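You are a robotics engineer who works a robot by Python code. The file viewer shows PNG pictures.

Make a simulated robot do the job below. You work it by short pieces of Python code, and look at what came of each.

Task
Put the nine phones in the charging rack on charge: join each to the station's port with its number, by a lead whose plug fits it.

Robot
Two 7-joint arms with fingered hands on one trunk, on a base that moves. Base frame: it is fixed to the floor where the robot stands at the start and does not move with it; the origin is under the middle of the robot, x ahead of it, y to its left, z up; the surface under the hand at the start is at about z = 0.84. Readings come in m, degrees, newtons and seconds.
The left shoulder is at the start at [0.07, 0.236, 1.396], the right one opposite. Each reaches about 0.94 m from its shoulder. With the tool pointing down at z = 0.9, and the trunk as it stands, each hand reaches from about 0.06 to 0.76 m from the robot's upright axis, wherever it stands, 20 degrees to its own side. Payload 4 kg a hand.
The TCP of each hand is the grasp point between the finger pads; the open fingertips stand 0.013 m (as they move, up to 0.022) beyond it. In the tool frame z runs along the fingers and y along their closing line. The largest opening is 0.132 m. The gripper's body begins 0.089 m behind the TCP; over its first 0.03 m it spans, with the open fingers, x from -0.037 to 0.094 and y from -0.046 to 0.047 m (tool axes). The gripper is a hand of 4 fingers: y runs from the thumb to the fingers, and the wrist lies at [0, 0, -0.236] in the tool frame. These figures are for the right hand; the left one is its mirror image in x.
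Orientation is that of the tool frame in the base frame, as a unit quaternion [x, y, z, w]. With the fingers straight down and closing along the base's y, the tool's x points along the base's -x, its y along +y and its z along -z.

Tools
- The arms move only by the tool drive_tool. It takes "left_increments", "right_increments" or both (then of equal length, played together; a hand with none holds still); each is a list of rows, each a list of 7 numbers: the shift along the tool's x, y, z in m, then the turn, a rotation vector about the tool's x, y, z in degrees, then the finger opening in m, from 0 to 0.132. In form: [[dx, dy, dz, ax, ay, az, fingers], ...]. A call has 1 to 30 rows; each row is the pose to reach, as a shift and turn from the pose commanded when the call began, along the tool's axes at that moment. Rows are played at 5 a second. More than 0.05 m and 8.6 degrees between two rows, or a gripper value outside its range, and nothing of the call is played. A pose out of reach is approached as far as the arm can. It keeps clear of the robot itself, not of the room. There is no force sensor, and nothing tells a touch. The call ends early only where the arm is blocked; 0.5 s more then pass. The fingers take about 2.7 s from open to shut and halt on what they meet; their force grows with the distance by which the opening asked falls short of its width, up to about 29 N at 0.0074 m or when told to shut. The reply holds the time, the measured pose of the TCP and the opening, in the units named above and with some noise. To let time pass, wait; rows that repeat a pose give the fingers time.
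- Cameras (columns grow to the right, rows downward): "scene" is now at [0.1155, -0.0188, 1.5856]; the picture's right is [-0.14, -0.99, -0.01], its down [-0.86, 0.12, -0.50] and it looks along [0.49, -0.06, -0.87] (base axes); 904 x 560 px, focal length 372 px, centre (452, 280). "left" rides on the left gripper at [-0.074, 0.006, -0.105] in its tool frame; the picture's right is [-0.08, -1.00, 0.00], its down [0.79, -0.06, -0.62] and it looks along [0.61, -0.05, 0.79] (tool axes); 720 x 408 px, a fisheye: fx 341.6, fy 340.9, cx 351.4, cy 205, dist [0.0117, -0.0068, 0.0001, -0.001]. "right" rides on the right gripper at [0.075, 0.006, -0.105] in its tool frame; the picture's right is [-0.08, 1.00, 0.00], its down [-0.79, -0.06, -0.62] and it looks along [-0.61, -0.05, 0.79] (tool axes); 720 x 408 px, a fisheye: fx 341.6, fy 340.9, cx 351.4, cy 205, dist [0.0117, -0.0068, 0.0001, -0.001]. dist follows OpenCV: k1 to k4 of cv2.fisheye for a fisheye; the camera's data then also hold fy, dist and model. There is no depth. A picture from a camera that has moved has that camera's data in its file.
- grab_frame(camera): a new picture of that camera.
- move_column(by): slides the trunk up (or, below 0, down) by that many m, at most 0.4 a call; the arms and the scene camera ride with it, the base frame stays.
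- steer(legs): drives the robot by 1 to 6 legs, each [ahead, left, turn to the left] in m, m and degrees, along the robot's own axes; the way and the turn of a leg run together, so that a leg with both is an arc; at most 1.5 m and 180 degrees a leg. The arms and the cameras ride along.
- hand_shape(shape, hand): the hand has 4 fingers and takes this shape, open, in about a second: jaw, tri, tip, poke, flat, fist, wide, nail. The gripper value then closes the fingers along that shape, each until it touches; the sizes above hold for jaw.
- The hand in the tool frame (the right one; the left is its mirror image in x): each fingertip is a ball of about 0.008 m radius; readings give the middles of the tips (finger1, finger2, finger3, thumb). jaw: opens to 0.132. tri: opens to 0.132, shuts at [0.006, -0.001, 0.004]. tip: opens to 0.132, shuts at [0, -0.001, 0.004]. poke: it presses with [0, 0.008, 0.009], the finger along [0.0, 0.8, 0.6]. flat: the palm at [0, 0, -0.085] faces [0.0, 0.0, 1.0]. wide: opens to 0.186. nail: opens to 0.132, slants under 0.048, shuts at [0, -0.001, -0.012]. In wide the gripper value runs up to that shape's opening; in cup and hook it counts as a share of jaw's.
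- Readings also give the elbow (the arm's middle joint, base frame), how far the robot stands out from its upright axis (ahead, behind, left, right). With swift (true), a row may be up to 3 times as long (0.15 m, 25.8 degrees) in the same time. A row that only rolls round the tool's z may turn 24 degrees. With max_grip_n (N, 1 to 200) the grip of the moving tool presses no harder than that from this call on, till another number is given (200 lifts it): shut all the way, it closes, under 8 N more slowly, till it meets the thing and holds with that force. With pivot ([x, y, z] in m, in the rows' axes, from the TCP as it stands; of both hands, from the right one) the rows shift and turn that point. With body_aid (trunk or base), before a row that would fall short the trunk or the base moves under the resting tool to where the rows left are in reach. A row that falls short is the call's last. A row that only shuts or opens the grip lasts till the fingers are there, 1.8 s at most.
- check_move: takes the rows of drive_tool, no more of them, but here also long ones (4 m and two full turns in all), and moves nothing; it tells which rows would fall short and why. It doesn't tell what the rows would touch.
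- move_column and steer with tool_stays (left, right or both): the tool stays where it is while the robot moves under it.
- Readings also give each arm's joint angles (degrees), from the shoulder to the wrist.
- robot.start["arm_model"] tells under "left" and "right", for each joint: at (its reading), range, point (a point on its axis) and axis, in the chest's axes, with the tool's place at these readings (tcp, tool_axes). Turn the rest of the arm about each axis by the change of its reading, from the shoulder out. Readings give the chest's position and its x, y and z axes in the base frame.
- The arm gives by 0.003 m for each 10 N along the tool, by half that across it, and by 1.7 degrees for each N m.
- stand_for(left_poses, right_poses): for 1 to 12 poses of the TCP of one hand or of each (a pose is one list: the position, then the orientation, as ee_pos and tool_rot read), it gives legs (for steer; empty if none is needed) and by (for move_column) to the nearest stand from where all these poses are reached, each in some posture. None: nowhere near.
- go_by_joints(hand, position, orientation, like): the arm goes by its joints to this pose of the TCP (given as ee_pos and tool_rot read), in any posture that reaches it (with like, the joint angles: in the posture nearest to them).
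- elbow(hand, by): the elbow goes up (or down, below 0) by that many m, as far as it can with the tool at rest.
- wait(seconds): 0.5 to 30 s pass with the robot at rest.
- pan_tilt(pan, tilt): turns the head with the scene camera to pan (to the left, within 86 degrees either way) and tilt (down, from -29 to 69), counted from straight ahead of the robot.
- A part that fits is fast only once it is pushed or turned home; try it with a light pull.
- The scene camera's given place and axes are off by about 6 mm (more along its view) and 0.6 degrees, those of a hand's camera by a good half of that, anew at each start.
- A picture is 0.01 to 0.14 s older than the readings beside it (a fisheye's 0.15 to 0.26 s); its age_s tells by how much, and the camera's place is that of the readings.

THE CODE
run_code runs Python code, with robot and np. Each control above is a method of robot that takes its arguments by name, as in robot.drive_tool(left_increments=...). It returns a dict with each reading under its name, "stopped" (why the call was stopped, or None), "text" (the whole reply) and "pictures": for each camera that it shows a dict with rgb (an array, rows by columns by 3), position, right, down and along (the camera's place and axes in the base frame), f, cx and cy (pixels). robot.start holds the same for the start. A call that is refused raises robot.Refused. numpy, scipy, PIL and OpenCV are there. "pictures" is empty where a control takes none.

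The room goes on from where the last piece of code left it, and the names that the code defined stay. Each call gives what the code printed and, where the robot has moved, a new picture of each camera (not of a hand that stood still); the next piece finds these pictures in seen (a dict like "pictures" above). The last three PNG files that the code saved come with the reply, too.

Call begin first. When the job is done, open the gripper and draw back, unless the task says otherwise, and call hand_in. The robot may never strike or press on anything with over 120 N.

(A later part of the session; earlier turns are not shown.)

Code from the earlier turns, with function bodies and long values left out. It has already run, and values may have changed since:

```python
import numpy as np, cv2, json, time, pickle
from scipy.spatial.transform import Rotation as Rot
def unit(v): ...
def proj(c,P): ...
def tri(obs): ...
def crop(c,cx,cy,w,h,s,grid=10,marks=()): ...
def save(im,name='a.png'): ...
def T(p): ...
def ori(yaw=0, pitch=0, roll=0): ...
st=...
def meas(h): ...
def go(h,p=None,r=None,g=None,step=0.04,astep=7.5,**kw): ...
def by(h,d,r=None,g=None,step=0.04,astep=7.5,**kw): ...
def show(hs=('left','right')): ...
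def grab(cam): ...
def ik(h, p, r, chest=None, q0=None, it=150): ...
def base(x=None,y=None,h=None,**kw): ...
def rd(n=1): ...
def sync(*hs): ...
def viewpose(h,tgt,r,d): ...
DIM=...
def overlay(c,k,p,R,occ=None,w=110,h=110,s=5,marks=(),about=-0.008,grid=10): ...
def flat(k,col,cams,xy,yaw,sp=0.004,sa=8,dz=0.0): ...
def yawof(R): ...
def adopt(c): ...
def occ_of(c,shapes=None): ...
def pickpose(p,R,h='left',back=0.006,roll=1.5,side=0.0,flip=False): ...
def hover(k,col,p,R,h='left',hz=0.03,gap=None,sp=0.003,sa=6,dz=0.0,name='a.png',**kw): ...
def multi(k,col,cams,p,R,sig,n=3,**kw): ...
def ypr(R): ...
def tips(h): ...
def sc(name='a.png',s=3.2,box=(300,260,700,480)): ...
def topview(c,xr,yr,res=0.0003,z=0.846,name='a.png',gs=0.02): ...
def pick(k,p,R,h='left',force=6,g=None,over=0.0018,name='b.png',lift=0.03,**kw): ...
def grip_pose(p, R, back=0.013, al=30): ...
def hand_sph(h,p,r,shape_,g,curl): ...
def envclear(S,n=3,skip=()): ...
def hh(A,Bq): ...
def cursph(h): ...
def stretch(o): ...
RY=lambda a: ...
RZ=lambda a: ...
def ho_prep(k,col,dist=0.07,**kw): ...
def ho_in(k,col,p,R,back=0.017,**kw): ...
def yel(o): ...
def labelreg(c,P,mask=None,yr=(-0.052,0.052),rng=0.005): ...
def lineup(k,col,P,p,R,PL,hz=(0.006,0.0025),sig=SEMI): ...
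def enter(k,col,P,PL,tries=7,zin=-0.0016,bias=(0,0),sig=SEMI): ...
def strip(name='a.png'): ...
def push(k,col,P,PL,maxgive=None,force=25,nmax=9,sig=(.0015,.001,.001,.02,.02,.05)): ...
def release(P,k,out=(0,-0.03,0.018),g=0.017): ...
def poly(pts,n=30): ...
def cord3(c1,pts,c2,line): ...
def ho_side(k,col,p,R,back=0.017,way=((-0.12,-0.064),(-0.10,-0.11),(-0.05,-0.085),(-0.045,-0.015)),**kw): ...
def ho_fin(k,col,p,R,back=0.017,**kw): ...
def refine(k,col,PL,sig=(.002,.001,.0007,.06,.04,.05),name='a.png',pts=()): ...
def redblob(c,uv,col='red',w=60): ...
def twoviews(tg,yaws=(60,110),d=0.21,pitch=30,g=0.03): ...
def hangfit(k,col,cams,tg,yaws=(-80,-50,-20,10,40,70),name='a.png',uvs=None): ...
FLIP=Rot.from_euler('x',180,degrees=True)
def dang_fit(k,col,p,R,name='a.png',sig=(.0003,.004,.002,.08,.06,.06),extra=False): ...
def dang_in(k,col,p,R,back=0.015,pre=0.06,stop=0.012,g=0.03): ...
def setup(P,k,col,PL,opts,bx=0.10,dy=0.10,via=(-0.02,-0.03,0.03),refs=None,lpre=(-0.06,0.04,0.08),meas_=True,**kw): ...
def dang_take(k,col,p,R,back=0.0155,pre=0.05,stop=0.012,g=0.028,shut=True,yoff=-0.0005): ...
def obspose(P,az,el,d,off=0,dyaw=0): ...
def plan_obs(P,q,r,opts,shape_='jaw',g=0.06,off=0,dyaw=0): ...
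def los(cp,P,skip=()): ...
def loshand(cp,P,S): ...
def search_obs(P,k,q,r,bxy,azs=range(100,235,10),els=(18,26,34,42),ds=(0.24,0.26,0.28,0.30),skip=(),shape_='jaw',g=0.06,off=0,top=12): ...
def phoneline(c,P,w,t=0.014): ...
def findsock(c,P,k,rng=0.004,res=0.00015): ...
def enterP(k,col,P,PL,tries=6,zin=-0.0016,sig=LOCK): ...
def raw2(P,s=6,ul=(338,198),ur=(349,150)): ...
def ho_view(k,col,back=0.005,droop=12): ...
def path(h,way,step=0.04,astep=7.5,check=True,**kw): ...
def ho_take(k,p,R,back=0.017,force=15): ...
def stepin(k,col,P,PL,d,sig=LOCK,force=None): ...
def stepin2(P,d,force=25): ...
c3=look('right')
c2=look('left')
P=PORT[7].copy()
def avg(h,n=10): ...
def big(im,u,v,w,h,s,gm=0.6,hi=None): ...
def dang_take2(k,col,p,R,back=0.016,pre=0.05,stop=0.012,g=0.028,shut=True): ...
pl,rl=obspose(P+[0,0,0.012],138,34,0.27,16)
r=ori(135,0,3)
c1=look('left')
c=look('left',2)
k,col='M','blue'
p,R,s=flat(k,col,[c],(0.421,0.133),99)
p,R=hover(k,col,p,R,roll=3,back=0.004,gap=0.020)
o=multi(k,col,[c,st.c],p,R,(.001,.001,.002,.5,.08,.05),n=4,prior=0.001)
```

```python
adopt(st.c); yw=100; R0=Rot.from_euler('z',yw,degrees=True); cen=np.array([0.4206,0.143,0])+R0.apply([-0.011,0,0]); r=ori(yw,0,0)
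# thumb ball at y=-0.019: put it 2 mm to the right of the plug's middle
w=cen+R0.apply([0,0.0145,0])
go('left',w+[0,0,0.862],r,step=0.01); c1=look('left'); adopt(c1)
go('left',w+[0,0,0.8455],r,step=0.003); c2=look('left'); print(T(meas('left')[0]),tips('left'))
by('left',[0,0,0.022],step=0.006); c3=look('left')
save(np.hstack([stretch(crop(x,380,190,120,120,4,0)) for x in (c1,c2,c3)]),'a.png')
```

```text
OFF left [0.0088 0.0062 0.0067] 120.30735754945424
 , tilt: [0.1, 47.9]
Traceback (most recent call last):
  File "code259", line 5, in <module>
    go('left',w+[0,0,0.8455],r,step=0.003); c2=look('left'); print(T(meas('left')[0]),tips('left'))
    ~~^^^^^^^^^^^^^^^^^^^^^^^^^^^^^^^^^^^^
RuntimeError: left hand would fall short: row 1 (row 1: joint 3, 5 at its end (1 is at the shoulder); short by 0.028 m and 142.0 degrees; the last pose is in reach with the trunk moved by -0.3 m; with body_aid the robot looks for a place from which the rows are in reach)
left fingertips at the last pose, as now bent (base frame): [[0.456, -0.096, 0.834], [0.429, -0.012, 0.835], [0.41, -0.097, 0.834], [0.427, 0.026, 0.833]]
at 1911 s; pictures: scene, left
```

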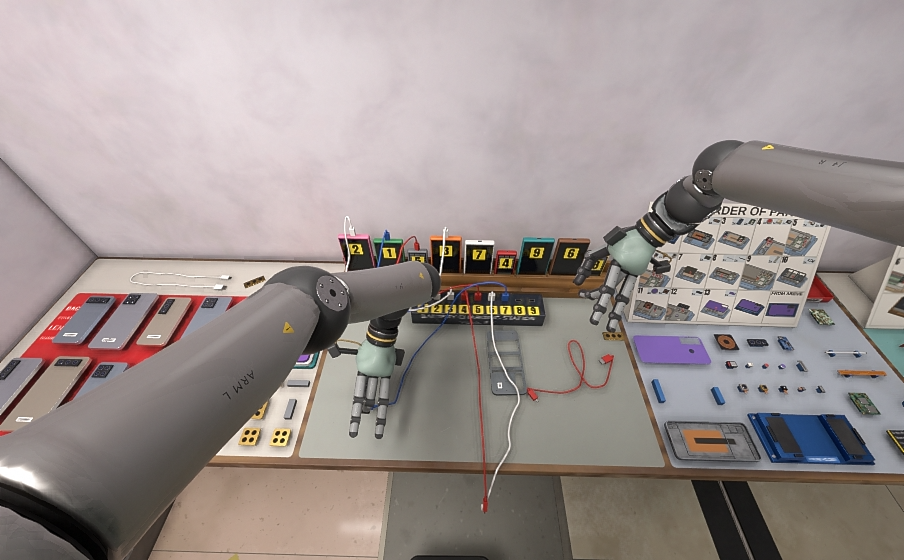

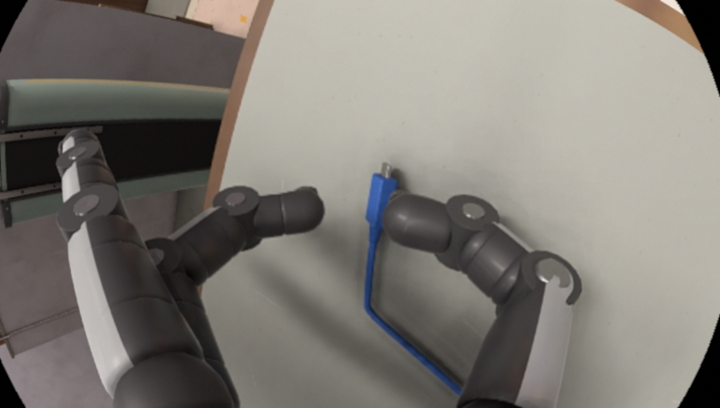

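```python
s_=open('/workdir/runs/start0/lib1.py').read(); print([l for l in s_.splitlines() if 'R0' in l or 'def ori' in l])
import inspect; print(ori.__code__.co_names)
show('left'); p_,r_=meas('left'); print('z axis',T(r_.apply([0,0,1])),'y axis',T(r_.apply([0,1,0]))); print(envclear(cursph('left'),4)); print(st.r['text'][:900])
```

```text
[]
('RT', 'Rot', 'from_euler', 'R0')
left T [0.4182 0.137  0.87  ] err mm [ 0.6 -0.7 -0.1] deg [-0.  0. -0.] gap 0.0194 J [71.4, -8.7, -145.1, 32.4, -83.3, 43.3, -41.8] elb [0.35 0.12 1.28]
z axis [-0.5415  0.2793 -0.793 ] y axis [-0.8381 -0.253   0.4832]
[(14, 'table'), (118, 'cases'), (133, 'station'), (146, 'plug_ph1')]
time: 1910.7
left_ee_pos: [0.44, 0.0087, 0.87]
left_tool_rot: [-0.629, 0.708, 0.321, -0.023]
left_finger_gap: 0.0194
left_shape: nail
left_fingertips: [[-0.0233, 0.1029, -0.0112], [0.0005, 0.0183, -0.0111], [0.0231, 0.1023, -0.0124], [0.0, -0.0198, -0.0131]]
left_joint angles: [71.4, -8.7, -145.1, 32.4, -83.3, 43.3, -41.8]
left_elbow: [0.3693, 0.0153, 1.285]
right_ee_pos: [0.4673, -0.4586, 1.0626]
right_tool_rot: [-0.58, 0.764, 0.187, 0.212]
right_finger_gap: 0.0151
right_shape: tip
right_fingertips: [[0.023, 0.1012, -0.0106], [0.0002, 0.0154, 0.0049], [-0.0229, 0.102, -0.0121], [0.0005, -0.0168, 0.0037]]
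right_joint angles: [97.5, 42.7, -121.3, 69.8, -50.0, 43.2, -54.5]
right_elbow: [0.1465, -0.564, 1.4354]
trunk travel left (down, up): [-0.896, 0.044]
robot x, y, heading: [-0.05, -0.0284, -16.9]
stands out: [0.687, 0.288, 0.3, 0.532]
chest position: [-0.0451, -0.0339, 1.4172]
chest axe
at 1911 s; pictures: none, as the robot has not moved
```

```python
R0=Rot.from_quat([0,1,0,0]); print('check deg',np.degrees((ori(138,-2).inv()*rl).magnitude()))
assert np.degrees((ori(138,-2).inv()*rl).magnitude())<0.01
sync('left'); by('left',[0,0,0.04],step=0.01); r=ori(100,0,0); go('left',[0.407,0.13,0.91],r); show('left')
```

```text
check deg 0.0
left T [0.4027 0.1339 0.9099] err mm [-4.3  3.9 -0.1] deg [-0.1 -0.1 -0.1] gap 0.0194 J [86.6, 33.1, -123.4, 106.0, -56.3, -12.1, -10.0] elb [0.34 0.36 1.39]
at 1914 s; pictures: scene, left
```

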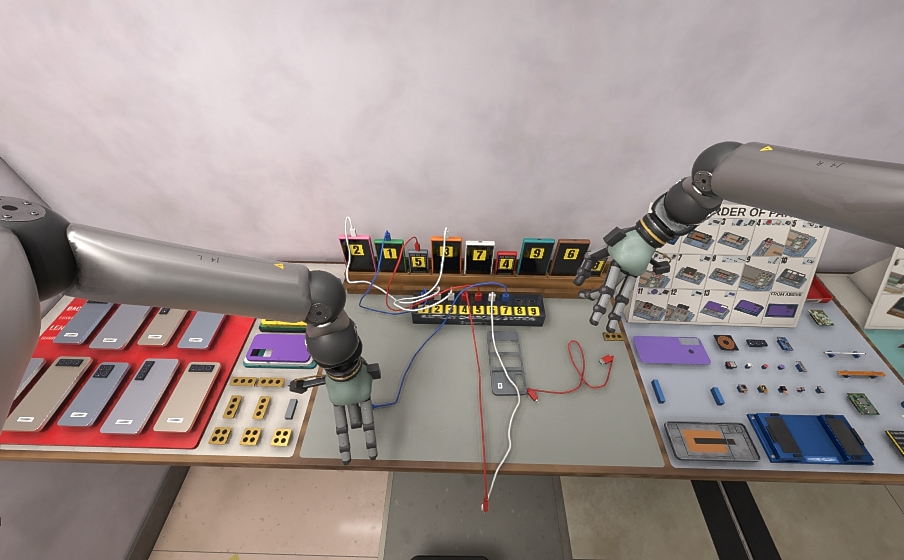

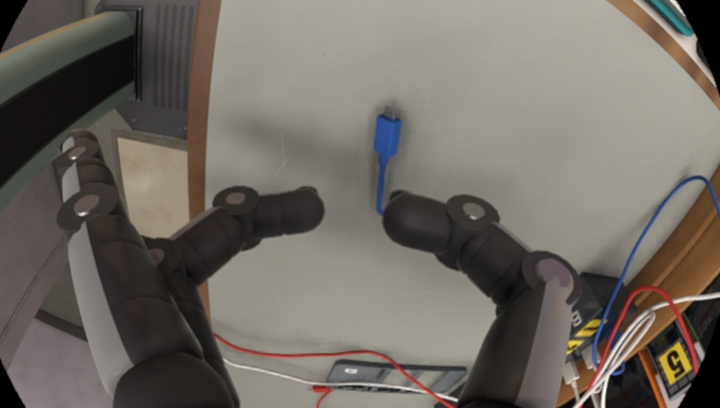

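```python
Rp=Rot.from_euler('z',100,degrees=True); cen=np.array([0.4206,0.143,0])+Rp.apply([-0.011,0,0]); w=cen+Rp.apply([0,0.0155,0])
adopt(look('left')); go('left',w+[0,0,0.864],r,step=0.01); c1=look('left'); adopt(c1)
go('left',w+[0,0,0.8465],r,step=0.003); c2=look('left'); print(T(meas('left')[0]),tips('left'))
by('left',[0,0,0.022],step=0.006); c3=look('left')
save(np.hstack([stretch(crop(x,380,190,120,120,4,0)) for x in (c1,c2,c3)]),'a.png')
```

```text
[0.4103 0.1306 0.8495] (0.0201, [[-23, 103, -11], [0, 18, -11], [23, 102, -12], [0, -19, -14]])
at 1921 s; pictures: scene, left, a.png
```

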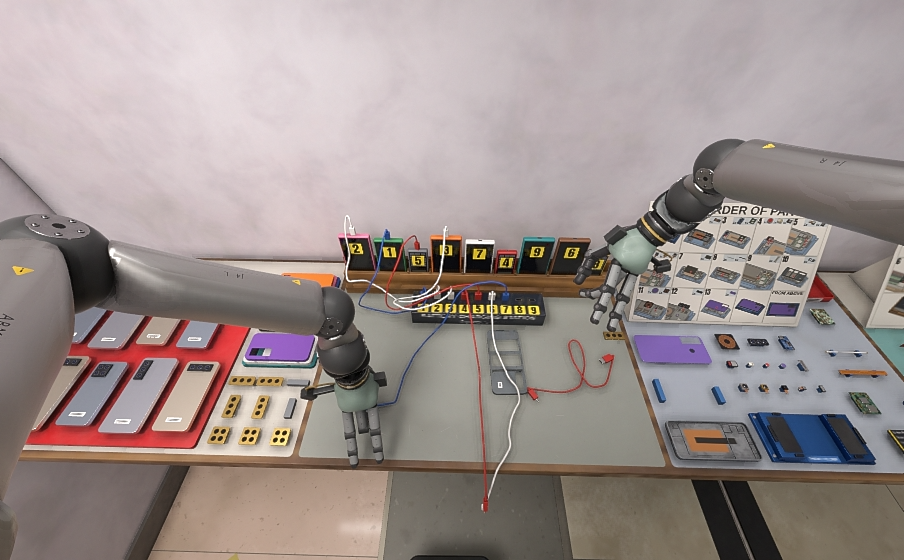

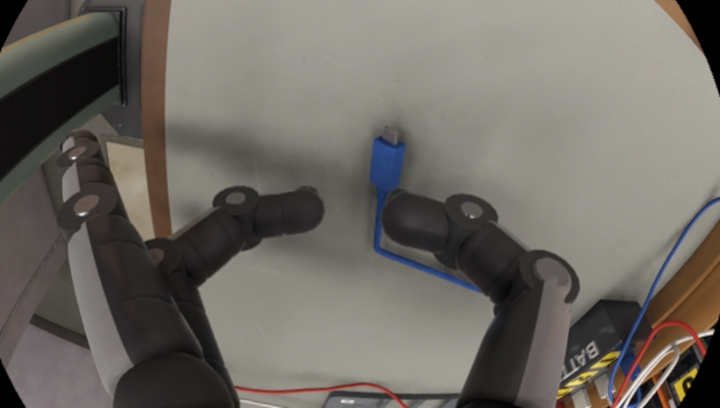

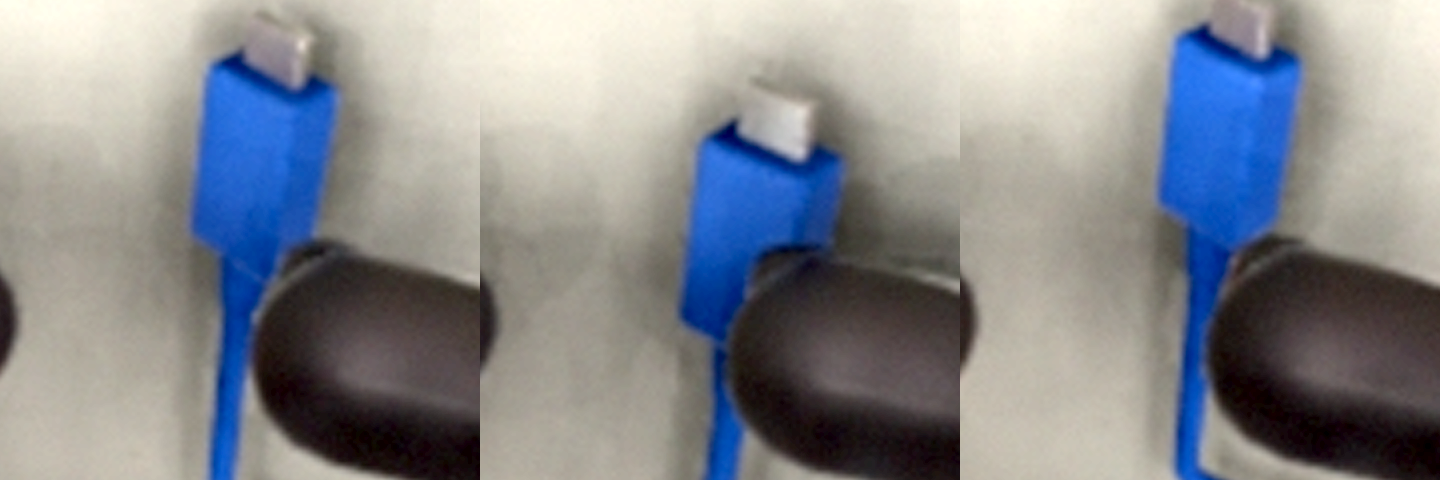

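```python
adopt(c3); w2=T(st.cmd['left'][0])*[1,1,0]+Rp.apply([0.002,0.002,0])
go('left',w2+[0,0,0.850],r,step=0.005); c1=look('left')
go('left',w2+Rp.apply([0,-0.0045,0])+[0,0,0.8455],r,step=0.002); c2=look('left'); print(T(meas('left')[0]))
go('left',w2+Rp.apply([0,-0.007,0])+[0,0,0.843],r,step=0.002); c3=look('left'); print(T(meas('left')[0]))
by('left',[0,0,0.024],step=0.006); c4=look('left')
save(np.hstack([stretch(crop(x,380,190,110,120,3.5,0)) for x in (c1,c2,c3,c4)]),'a.png')
```

```text
[0.4114 0.131  0.8465]
[0.4127 0.1312 0.8439]
at 1927 s; pictures: scene, left, a.png
```

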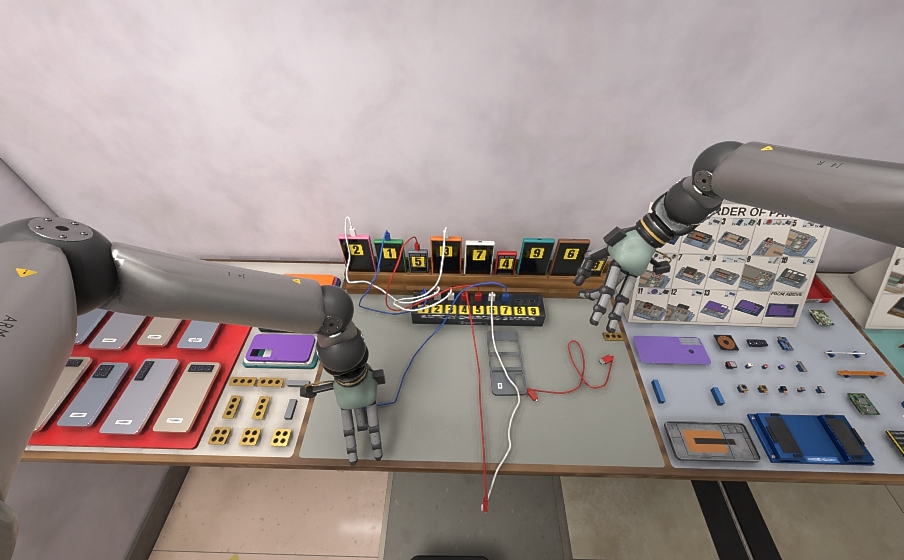

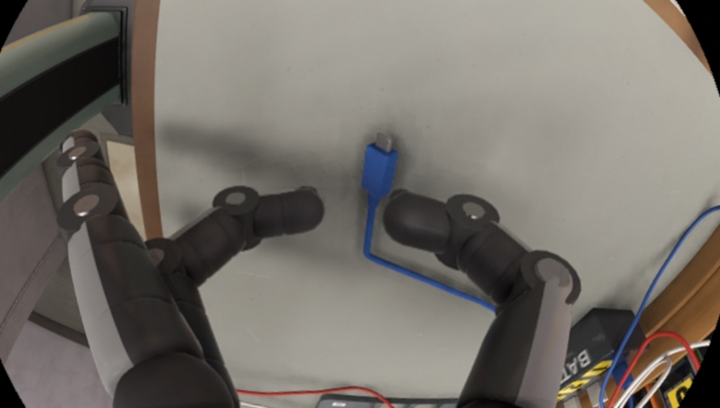

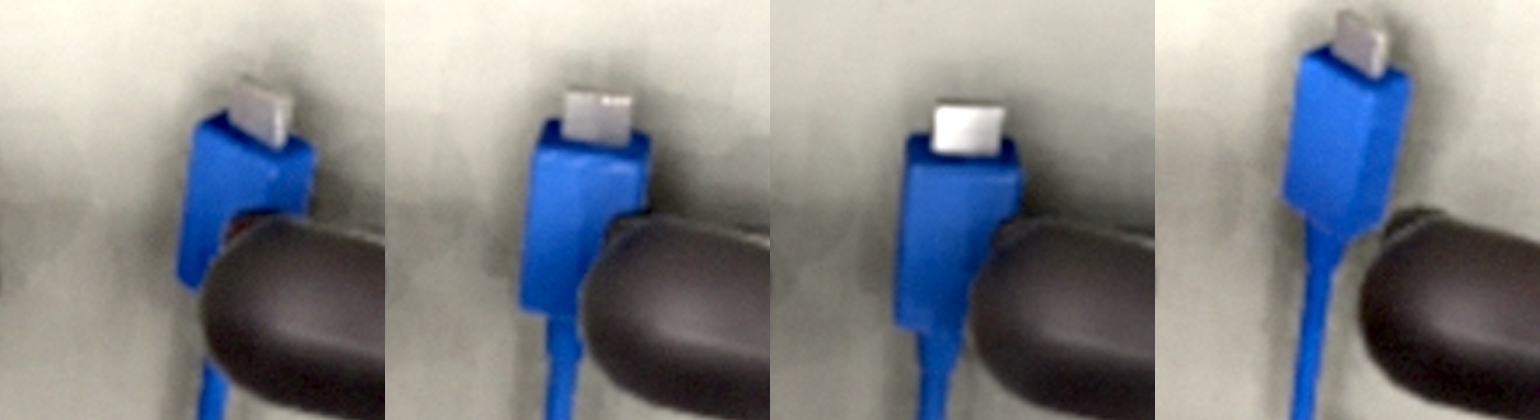

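```python
Rg=Rot.from_euler('ZYX',[97,0,-40],degrees=True); c4=look('left',2)
p,R,s=multi(k,col,[c4],np.array([0.4206,0.143,0.8475]),Rg,(.003,.003,.0005,.15,.02,.08),n=4,prior=0.002); print(p,ypr(R),s)
save(stretch(overlay(c4,k,p,R,occ_of(c4),w=140,h=120,s=4)),'a.png'); st.c=c4
Rf=Rot.from_euler('z',yawof(R),degrees=True); q_,r_=pickpose(p,Rf,roll=1,back=0.0035); adopt(c4); go('left',q_+[0,0,0.865],r_); st.c=look('left')
pick(k,p,Rf,roll=1,back=0.0035,force=5)
```

```text
[0.4228 0.145  0.8478] [ 98.9   0.6 -50.8] 1.266274972457409
down [ 0.9 -0.3 -1. ] [0.4233 0.141  0.8372] (0.0199, [[-23, 103, -11], [0, 18, -11], [23, 102, -12], [0, -19, -12]])
shut (0.0046, [[-22, 93, -5], [0, 9, -11], [23, 94, -7], [1, -13, -13]])
lifted (0.0042, [[-23, 89, 0], [0, 9, -11], [23, 82, 0], [1, -13, -13]])
at 1935 s; pictures: scene, left, a.png, b.png
```

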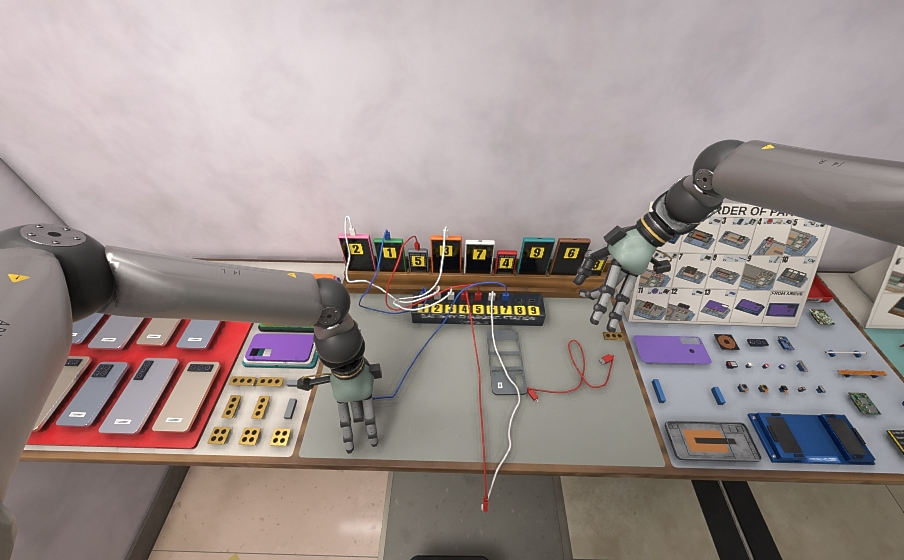

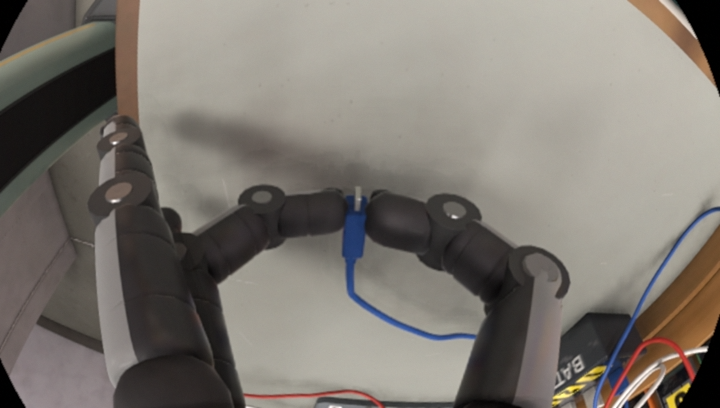

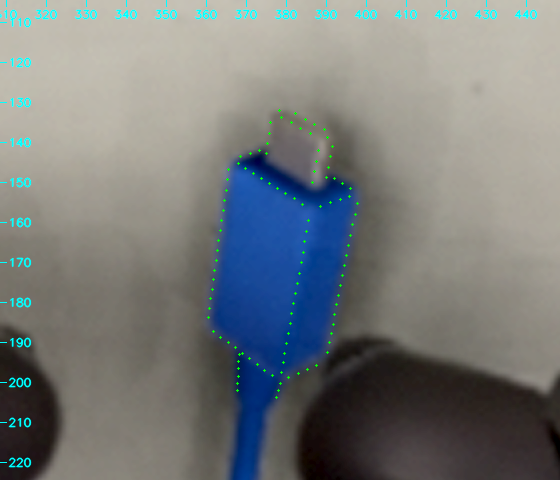

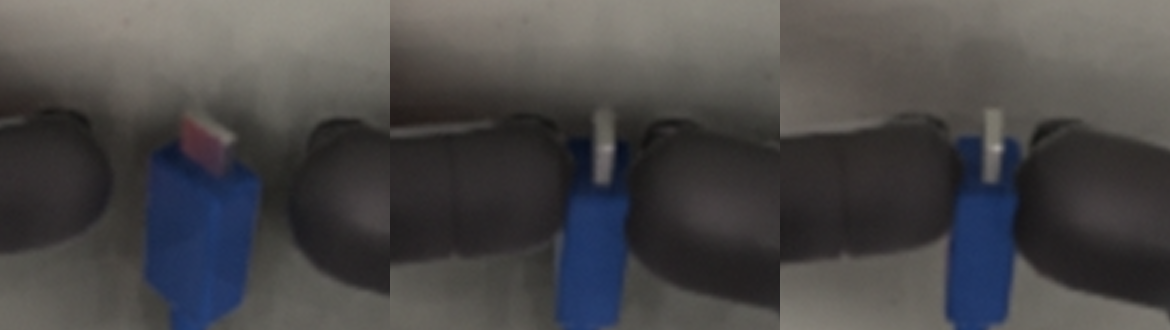

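```python
ims=[]
path('left',[([0.385,0.135,0.89],ori(150,0,1),None),([0.362,0.138,0.89],ori(195,0,1),None)],step=0.01); ims.append(look('left')['rgb']); sc('b.png',s=2.5,box=(300,240,620,500))
path('left',[([0.375,0.125,0.87],ori(150,0,3),None),([0.375,0.125,0.842],ori(145,0,3),None)],step=0.008)
go('left',g=0.022); by('left',[0,0,0.03],step=0.008); c=look('left',2); ims.append(c['rgb']); save(np.vstack(ims),'a.png')
```

```text
at 1945 s; pictures: scene, left, b.png, a.png
```

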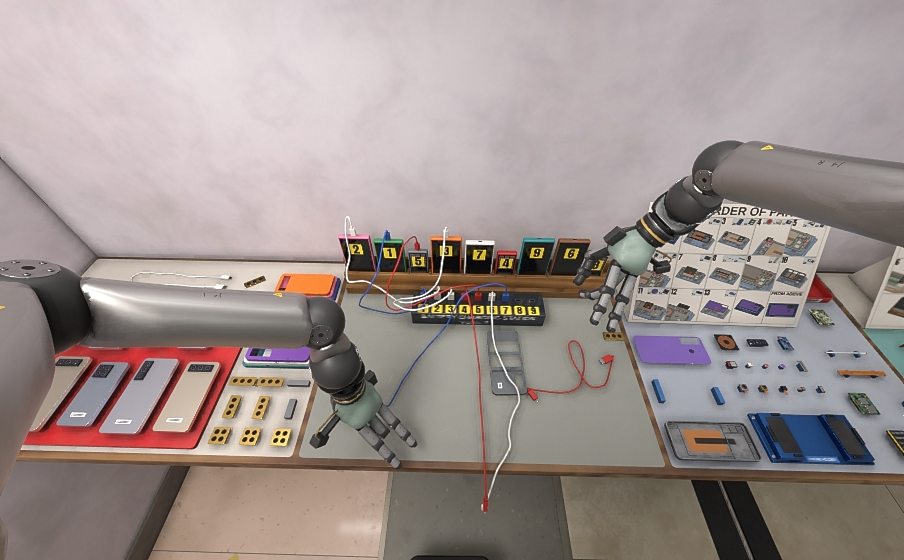

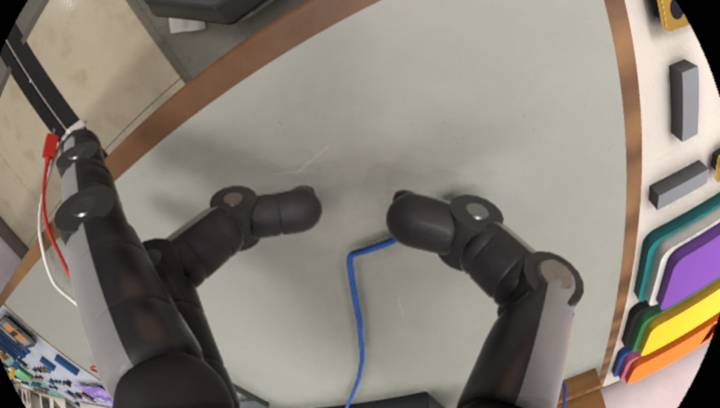

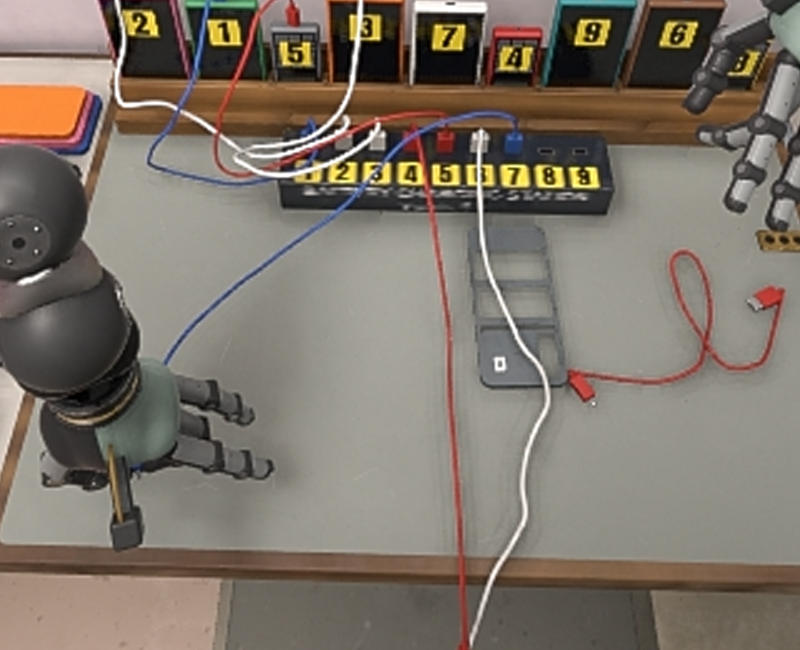

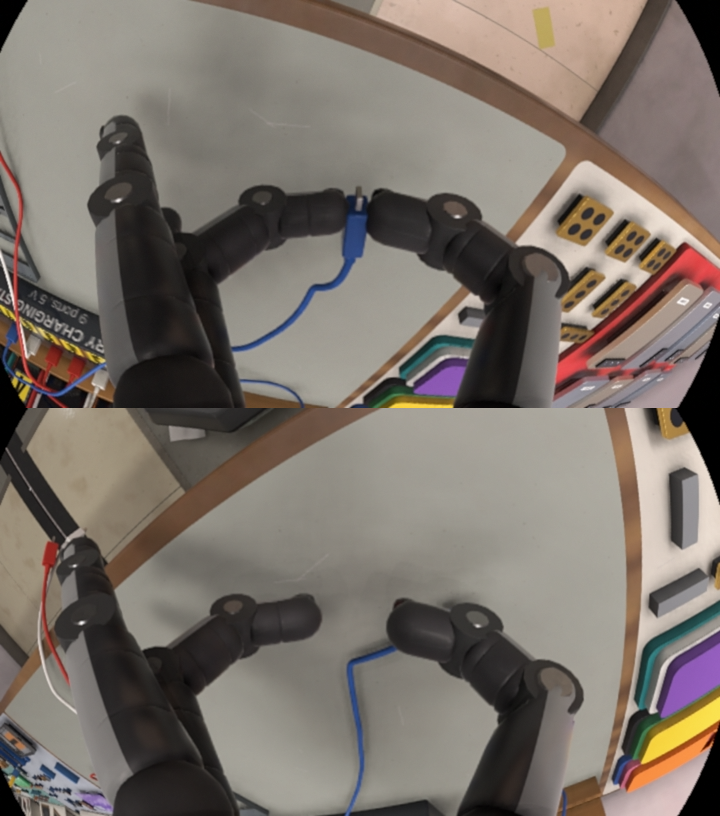

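```python
by('left',[0,0,0.03],step=0.01); go('left',[0.41,0.14,0.90],ori(75,0,3),step=0.02)
c=look('left',2); topview(c,(0.36,0.48),(0.06,0.22),res=0.0002)
```

```text
at 1949 s; pictures: scene, left, a.png
```

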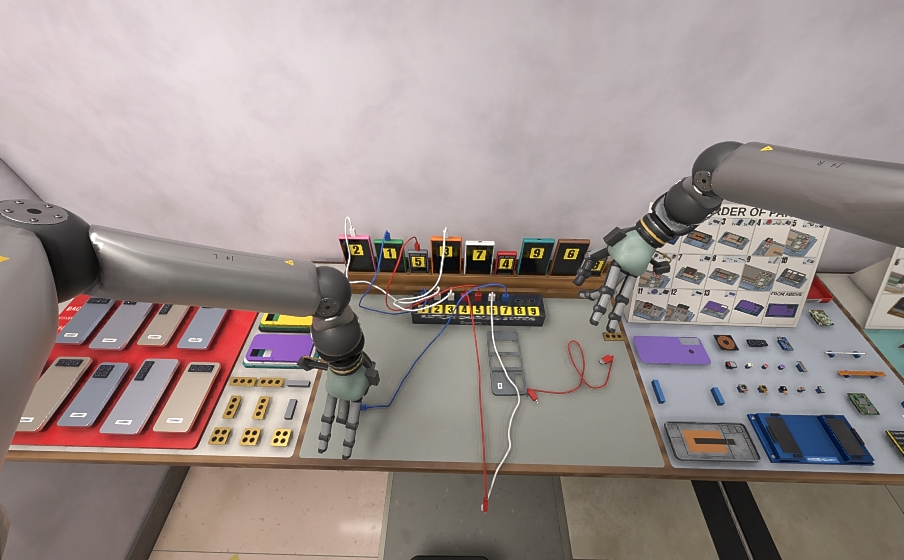

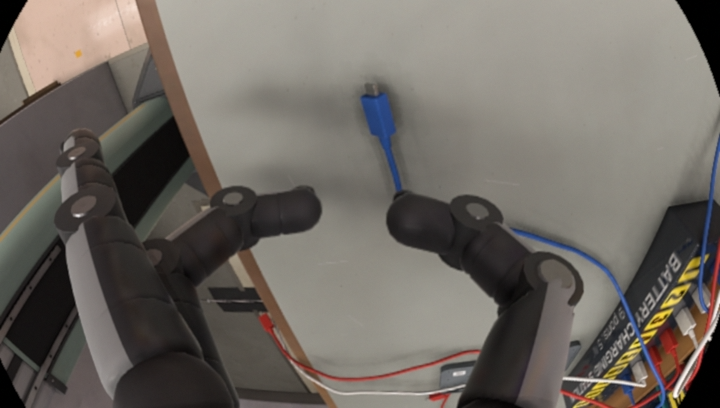

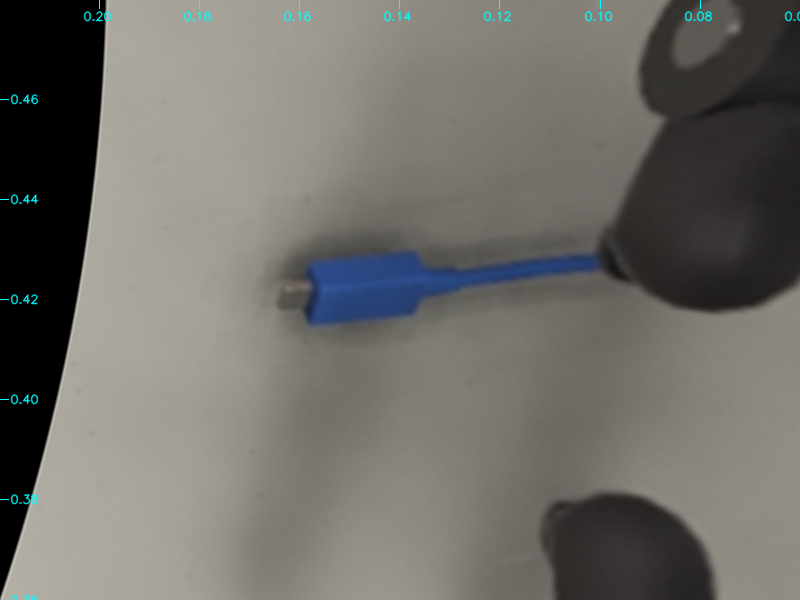

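```python
go('left',[0.48,0.07,0.93],ori(-30,0,3),0.016,step=0.02)
c=look('left',2); topview(c,(0.42,0.60),(-0.06,0.16),res=0.0003,z=0.8435)
```

```text
at 1952 s; pictures: scene, left, a.png
```

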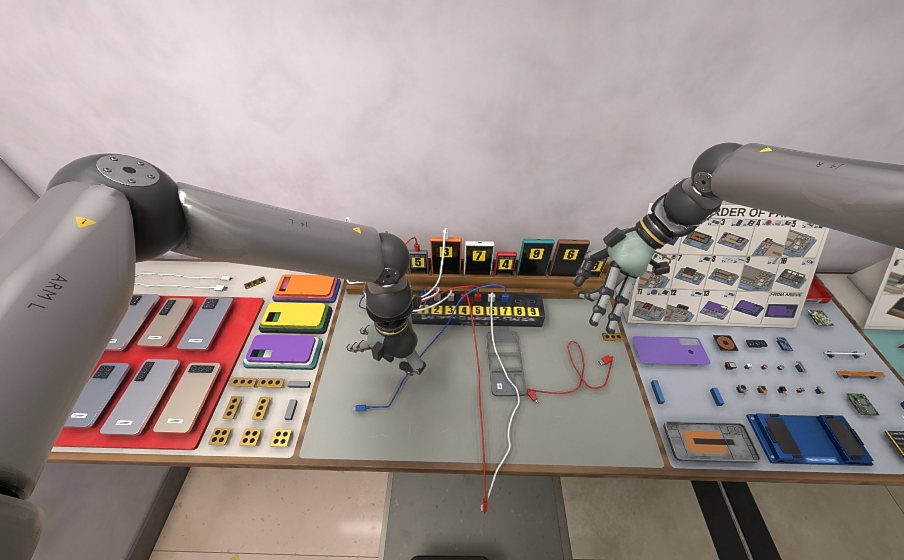

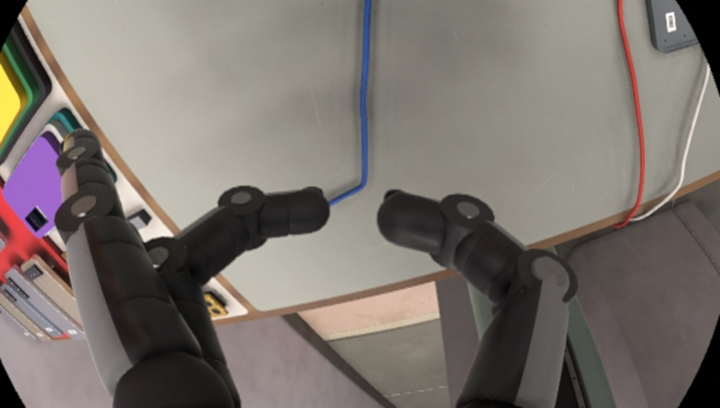

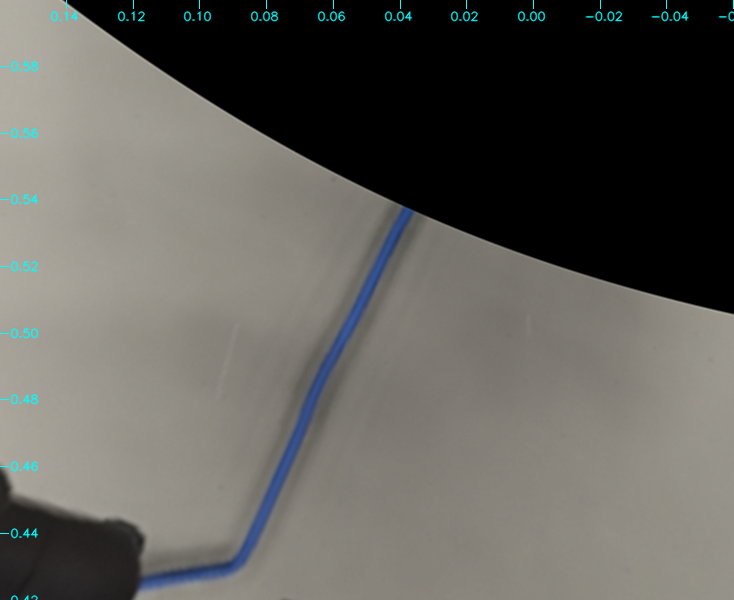

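```python
adopt(c); r=ori(-27,0,3); w=np.array([0.520,0.0465,0])
go('left',w+[0,0,0.858],r,step=0.02); adopt(look('left')); go('left',w+[0,0,0.8385],r,step=0.006); go('left',g=0.0,max_grip_n=8); c1=look('left')
by('left',[0,0,0.03],step=0.008); c2=look('left'); save(np.hstack([crop(x,352,190,200,200,2.5,0) for x in (c1,c2)]),'a.png')
path('left',[([0.52,0.02,1.0],ori(-28,10,0),None),([0.52,-0.01,1.10],ori(-30,40),None),([0.53,-0.03,1.16],ori(-30,58),None)],step=0.015); rd(4)
c=sc('b.png',s=3,box=(320,160,620,420)); cr=grab('right',2)
```

```text
at 1966 s; pictures: scene, left, a.png, b.png
```

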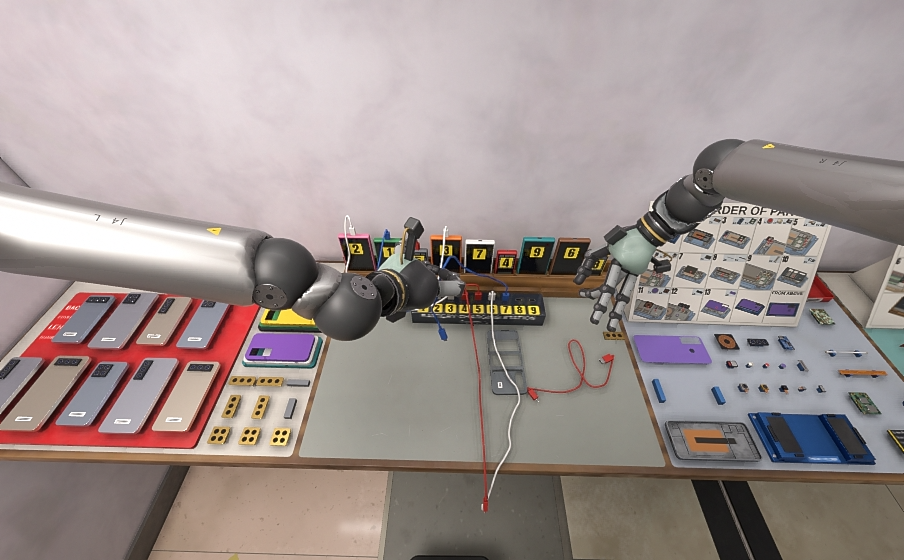

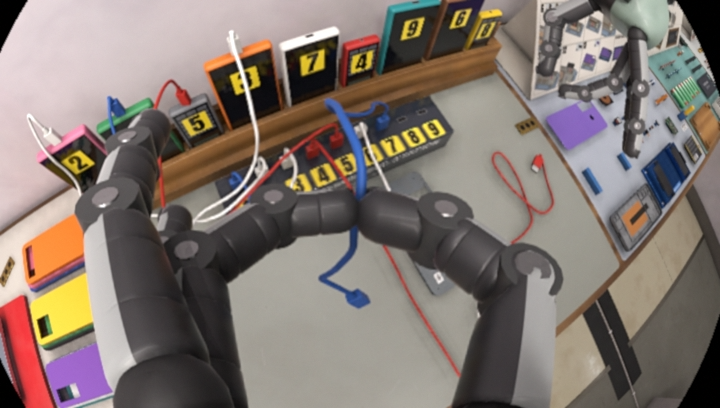

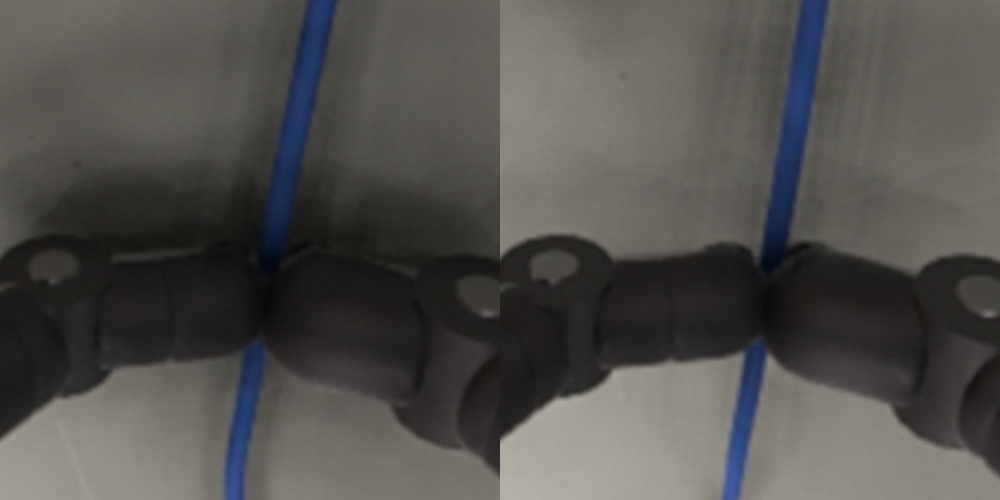

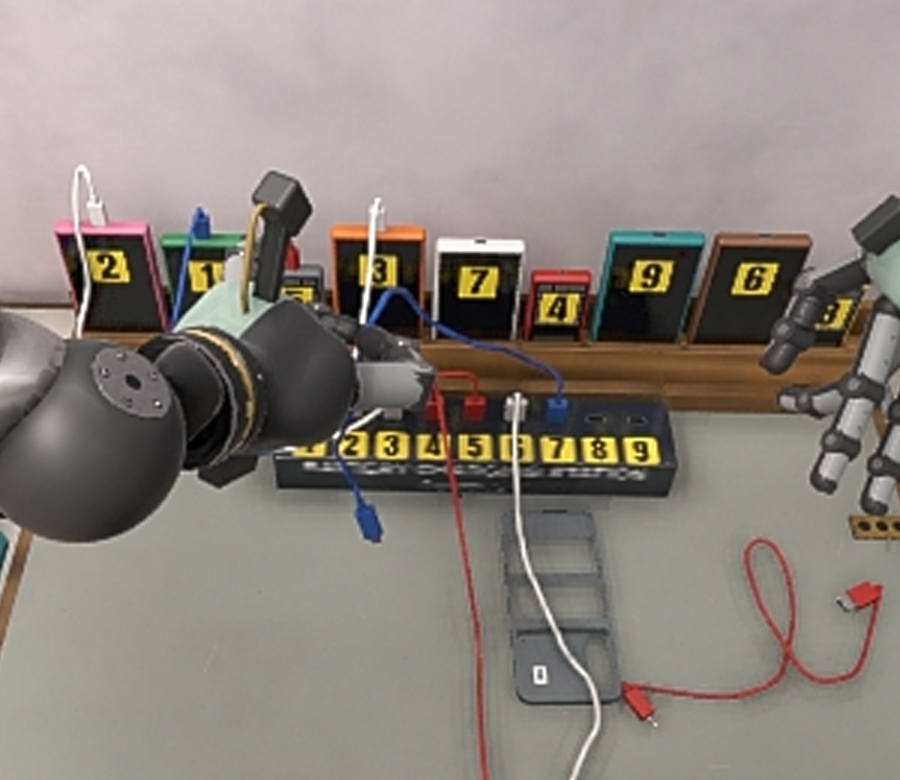

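```python
cl=look('left',2); tg,e=tri([(c,(443,334)),(cl,(357,298))]); print(tg,e)
SL=cursph('left')
for yw in (30,50,70,90,110):
    r=ori(yw,42); q=viewpose('right',tg,r,0.2); S=hand_sph('right',q,r,'tip',0.03,None); print(yw,np.round(q,3),hh(S,SL),envclear(S,1),ik('right',q,r)[1:])
```

```text
[ 0.4984 -0.0263  1.021 ] [[0.0, -0.0], [-0.0, 0.0]]
30 [ 0.435 -0.059  1.027] 59 [(159, 'table')] (0.0, 16)
50 [ 0.45  -0.078  1.027] 59 [(159, 'table')] (0.0, 19)
70 [ 0.471 -0.092  1.027] 63 [(159, 'table')] (0.0, 30)
90 [ 0.495 -0.097  1.027] 66 [(159, 'table')] (0.0, 45)
110 [ 0.519 -0.094  1.027] 66 [(157, 'plug5')] (0.0, 38)
at 1967 s; pictures: scene
```

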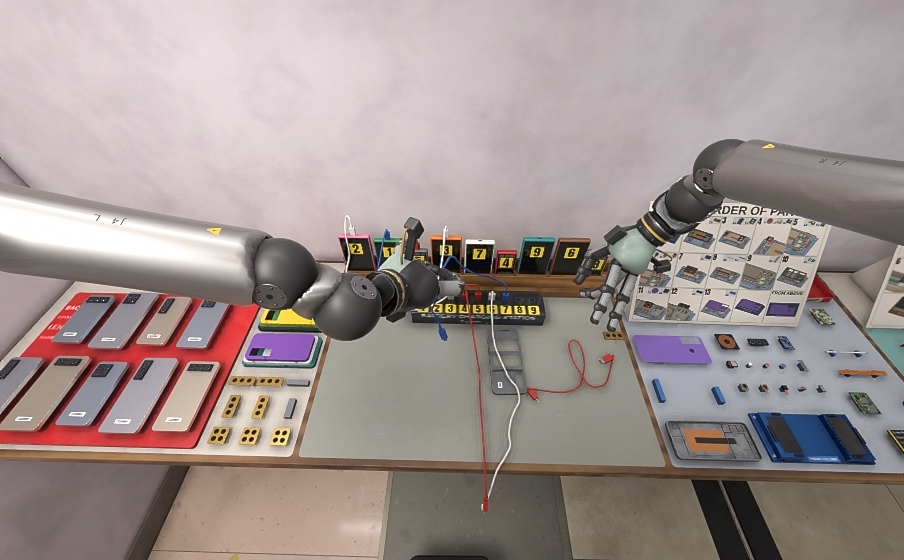

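```python
sync('right'); go('right',[0.49,-0.22,1.05],ori(105,42),0.03,step=0.025)
cams=twoviews(tg,yaws=(105,50),d=0.2,pitch=42); cl=look('left',2)
cen,e=tri([(x,redblob(x,proj(x,tg),'blue',25)) for x in cams]); print(cen,e)
ax=unit([-0.55,-0.25,-0.8]); res=[]
for rl_ in range(0,180,30):
    Rg=Rot.align_vectors([ax],[[1,0,0]])[0]*Rot.from_euler('x',rl_,degrees=True)
    res.append(multi(k,col,cams,cen+0.011*ax,Rg,(.002,.002,.002,.3,.2,.2),n=1,prior=0.002))
p,R,s=max(res,key=lambda t:t[2]); p,R,s=multi(k,col,cams+[cl],p,R,(.001,.001,.001,.1,.08,.08),n=2); print([round(x[2],2) for x in res]); print(p,'axis',np.round(R.apply([1,0,0]),2),'normal',np.round(R.apply([0,0,1]),2),s)
save(np.hstack([stretch(overlay(x,k,p,R,occ_of(x),w=80,h=90,s=6)) for x in cams+[cl]]),'a.png')
for nm,RR in (('as is',R),('flip',R*FLIP)):
    q,r,sd=grip_pose(p,RR,back=0.016); S=hand_sph('right',q,r,'tip',0.028,None); print(nm,'z',np.round(T(r.apply([0,0,1])),2),'y',np.round(T(r.apply([0,1,0])),2),hh(S,cursph('left')),envclear(S,1),ik('right',q,r))
```

```text
[ 0.4984 -0.0261  1.0138] [[0.3, -3.3], [0.5, 3.3]]
[3.09, 2.89, 2.88, 2.83, 2.73, 3.09]
[ 0.4944 -0.0299  1.0031] axis [-0.34 -0.3  -0.89] normal [-0.94  0.12  0.31] 3.651150414415546
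as is z [-0.3  -0.73 -0.61] y [ 0.94 -0.12 -0.31] -4 [(92, 'station')] (array([ 109.,  -23., -147.,   39.,  -27.,   94.,  172.]), 0.3961, 0)
flip z [-0.28  0.22 -0.93] y [-0.94  0.12  0.31] -18 [(156, 'plug3')] (array([  94.,    5., -120.,   69.,  -57.,   35.,  -13.]), 0.0, 27)
at 1974 s; pictures: scene, right, a.png
```

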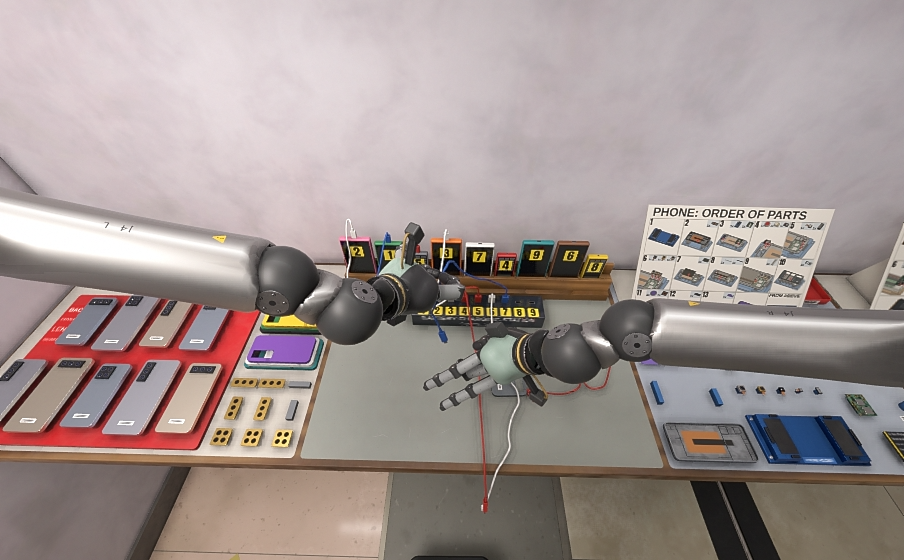

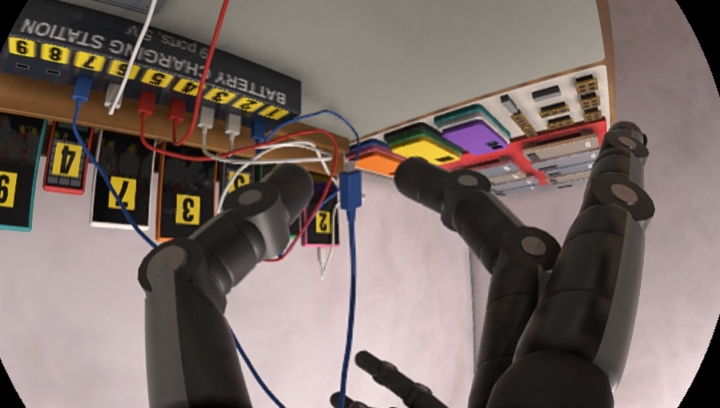

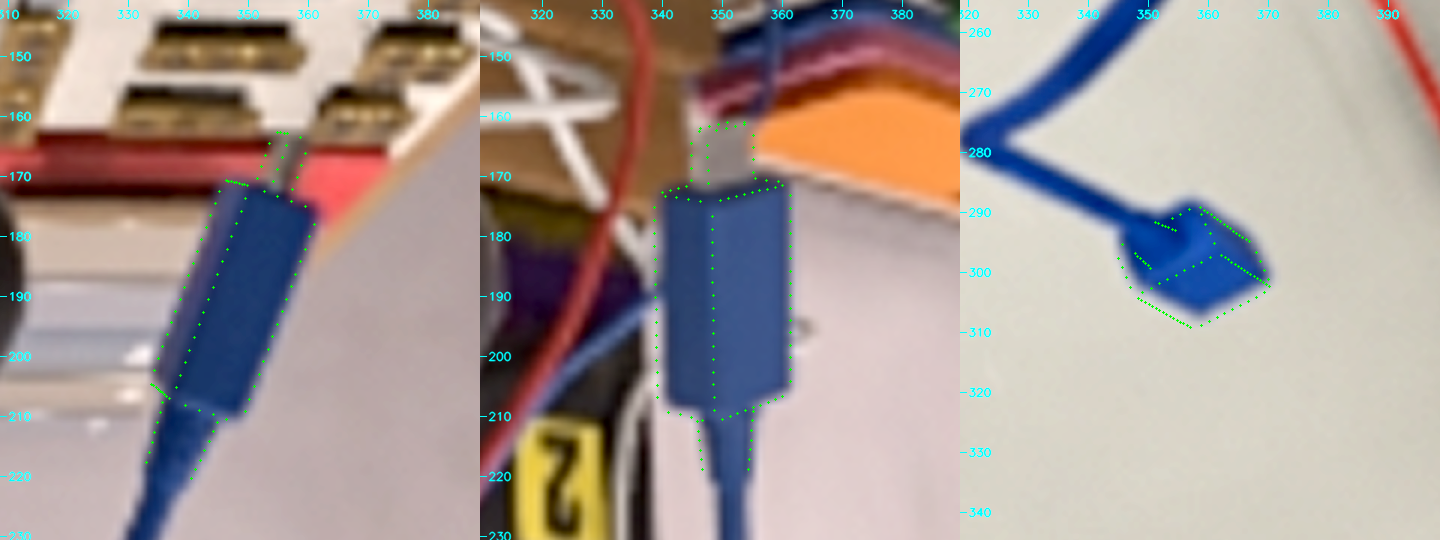

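```python
sync('left'); go('right',T(st.cmd['right'][0])+[-0.01,-0.04,0],ori(60,42),step=0.02)
go('left',[0.535,-0.045,1.17],ori(-30,88,0),step=0.01); rd(5); show('left')
c=grab('scene'); cr=grab('right',2); u=redblob(cr,proj(cr,tg),'blue',70); u2=redblob(c,proj(c,tg),'blue',25); tg,e=tri([(c,u2),(cr,u)]); print(tg,e)
```

```text
OFF left [-0.0032  0.0098 -0.006 ] 19.248368060384063
 , tilt: [0.1, 47.9]
left T [ 0.5314 -0.0356  1.1636] err mm [-0.4 -0.3 -0.4] deg [ 0.1  0.1 -0.1] gap 0.0 J [106.1, 27.4, -146.0, 126.8, 30.7, -56.6, -172.6] elb [0.34 0.34 1.48]
[ 0.5176 -0.0362  1.0157] [[-0.6, 1.2], [-3.3, 2.1]]
at 1979 s; pictures: scene, right, left
```

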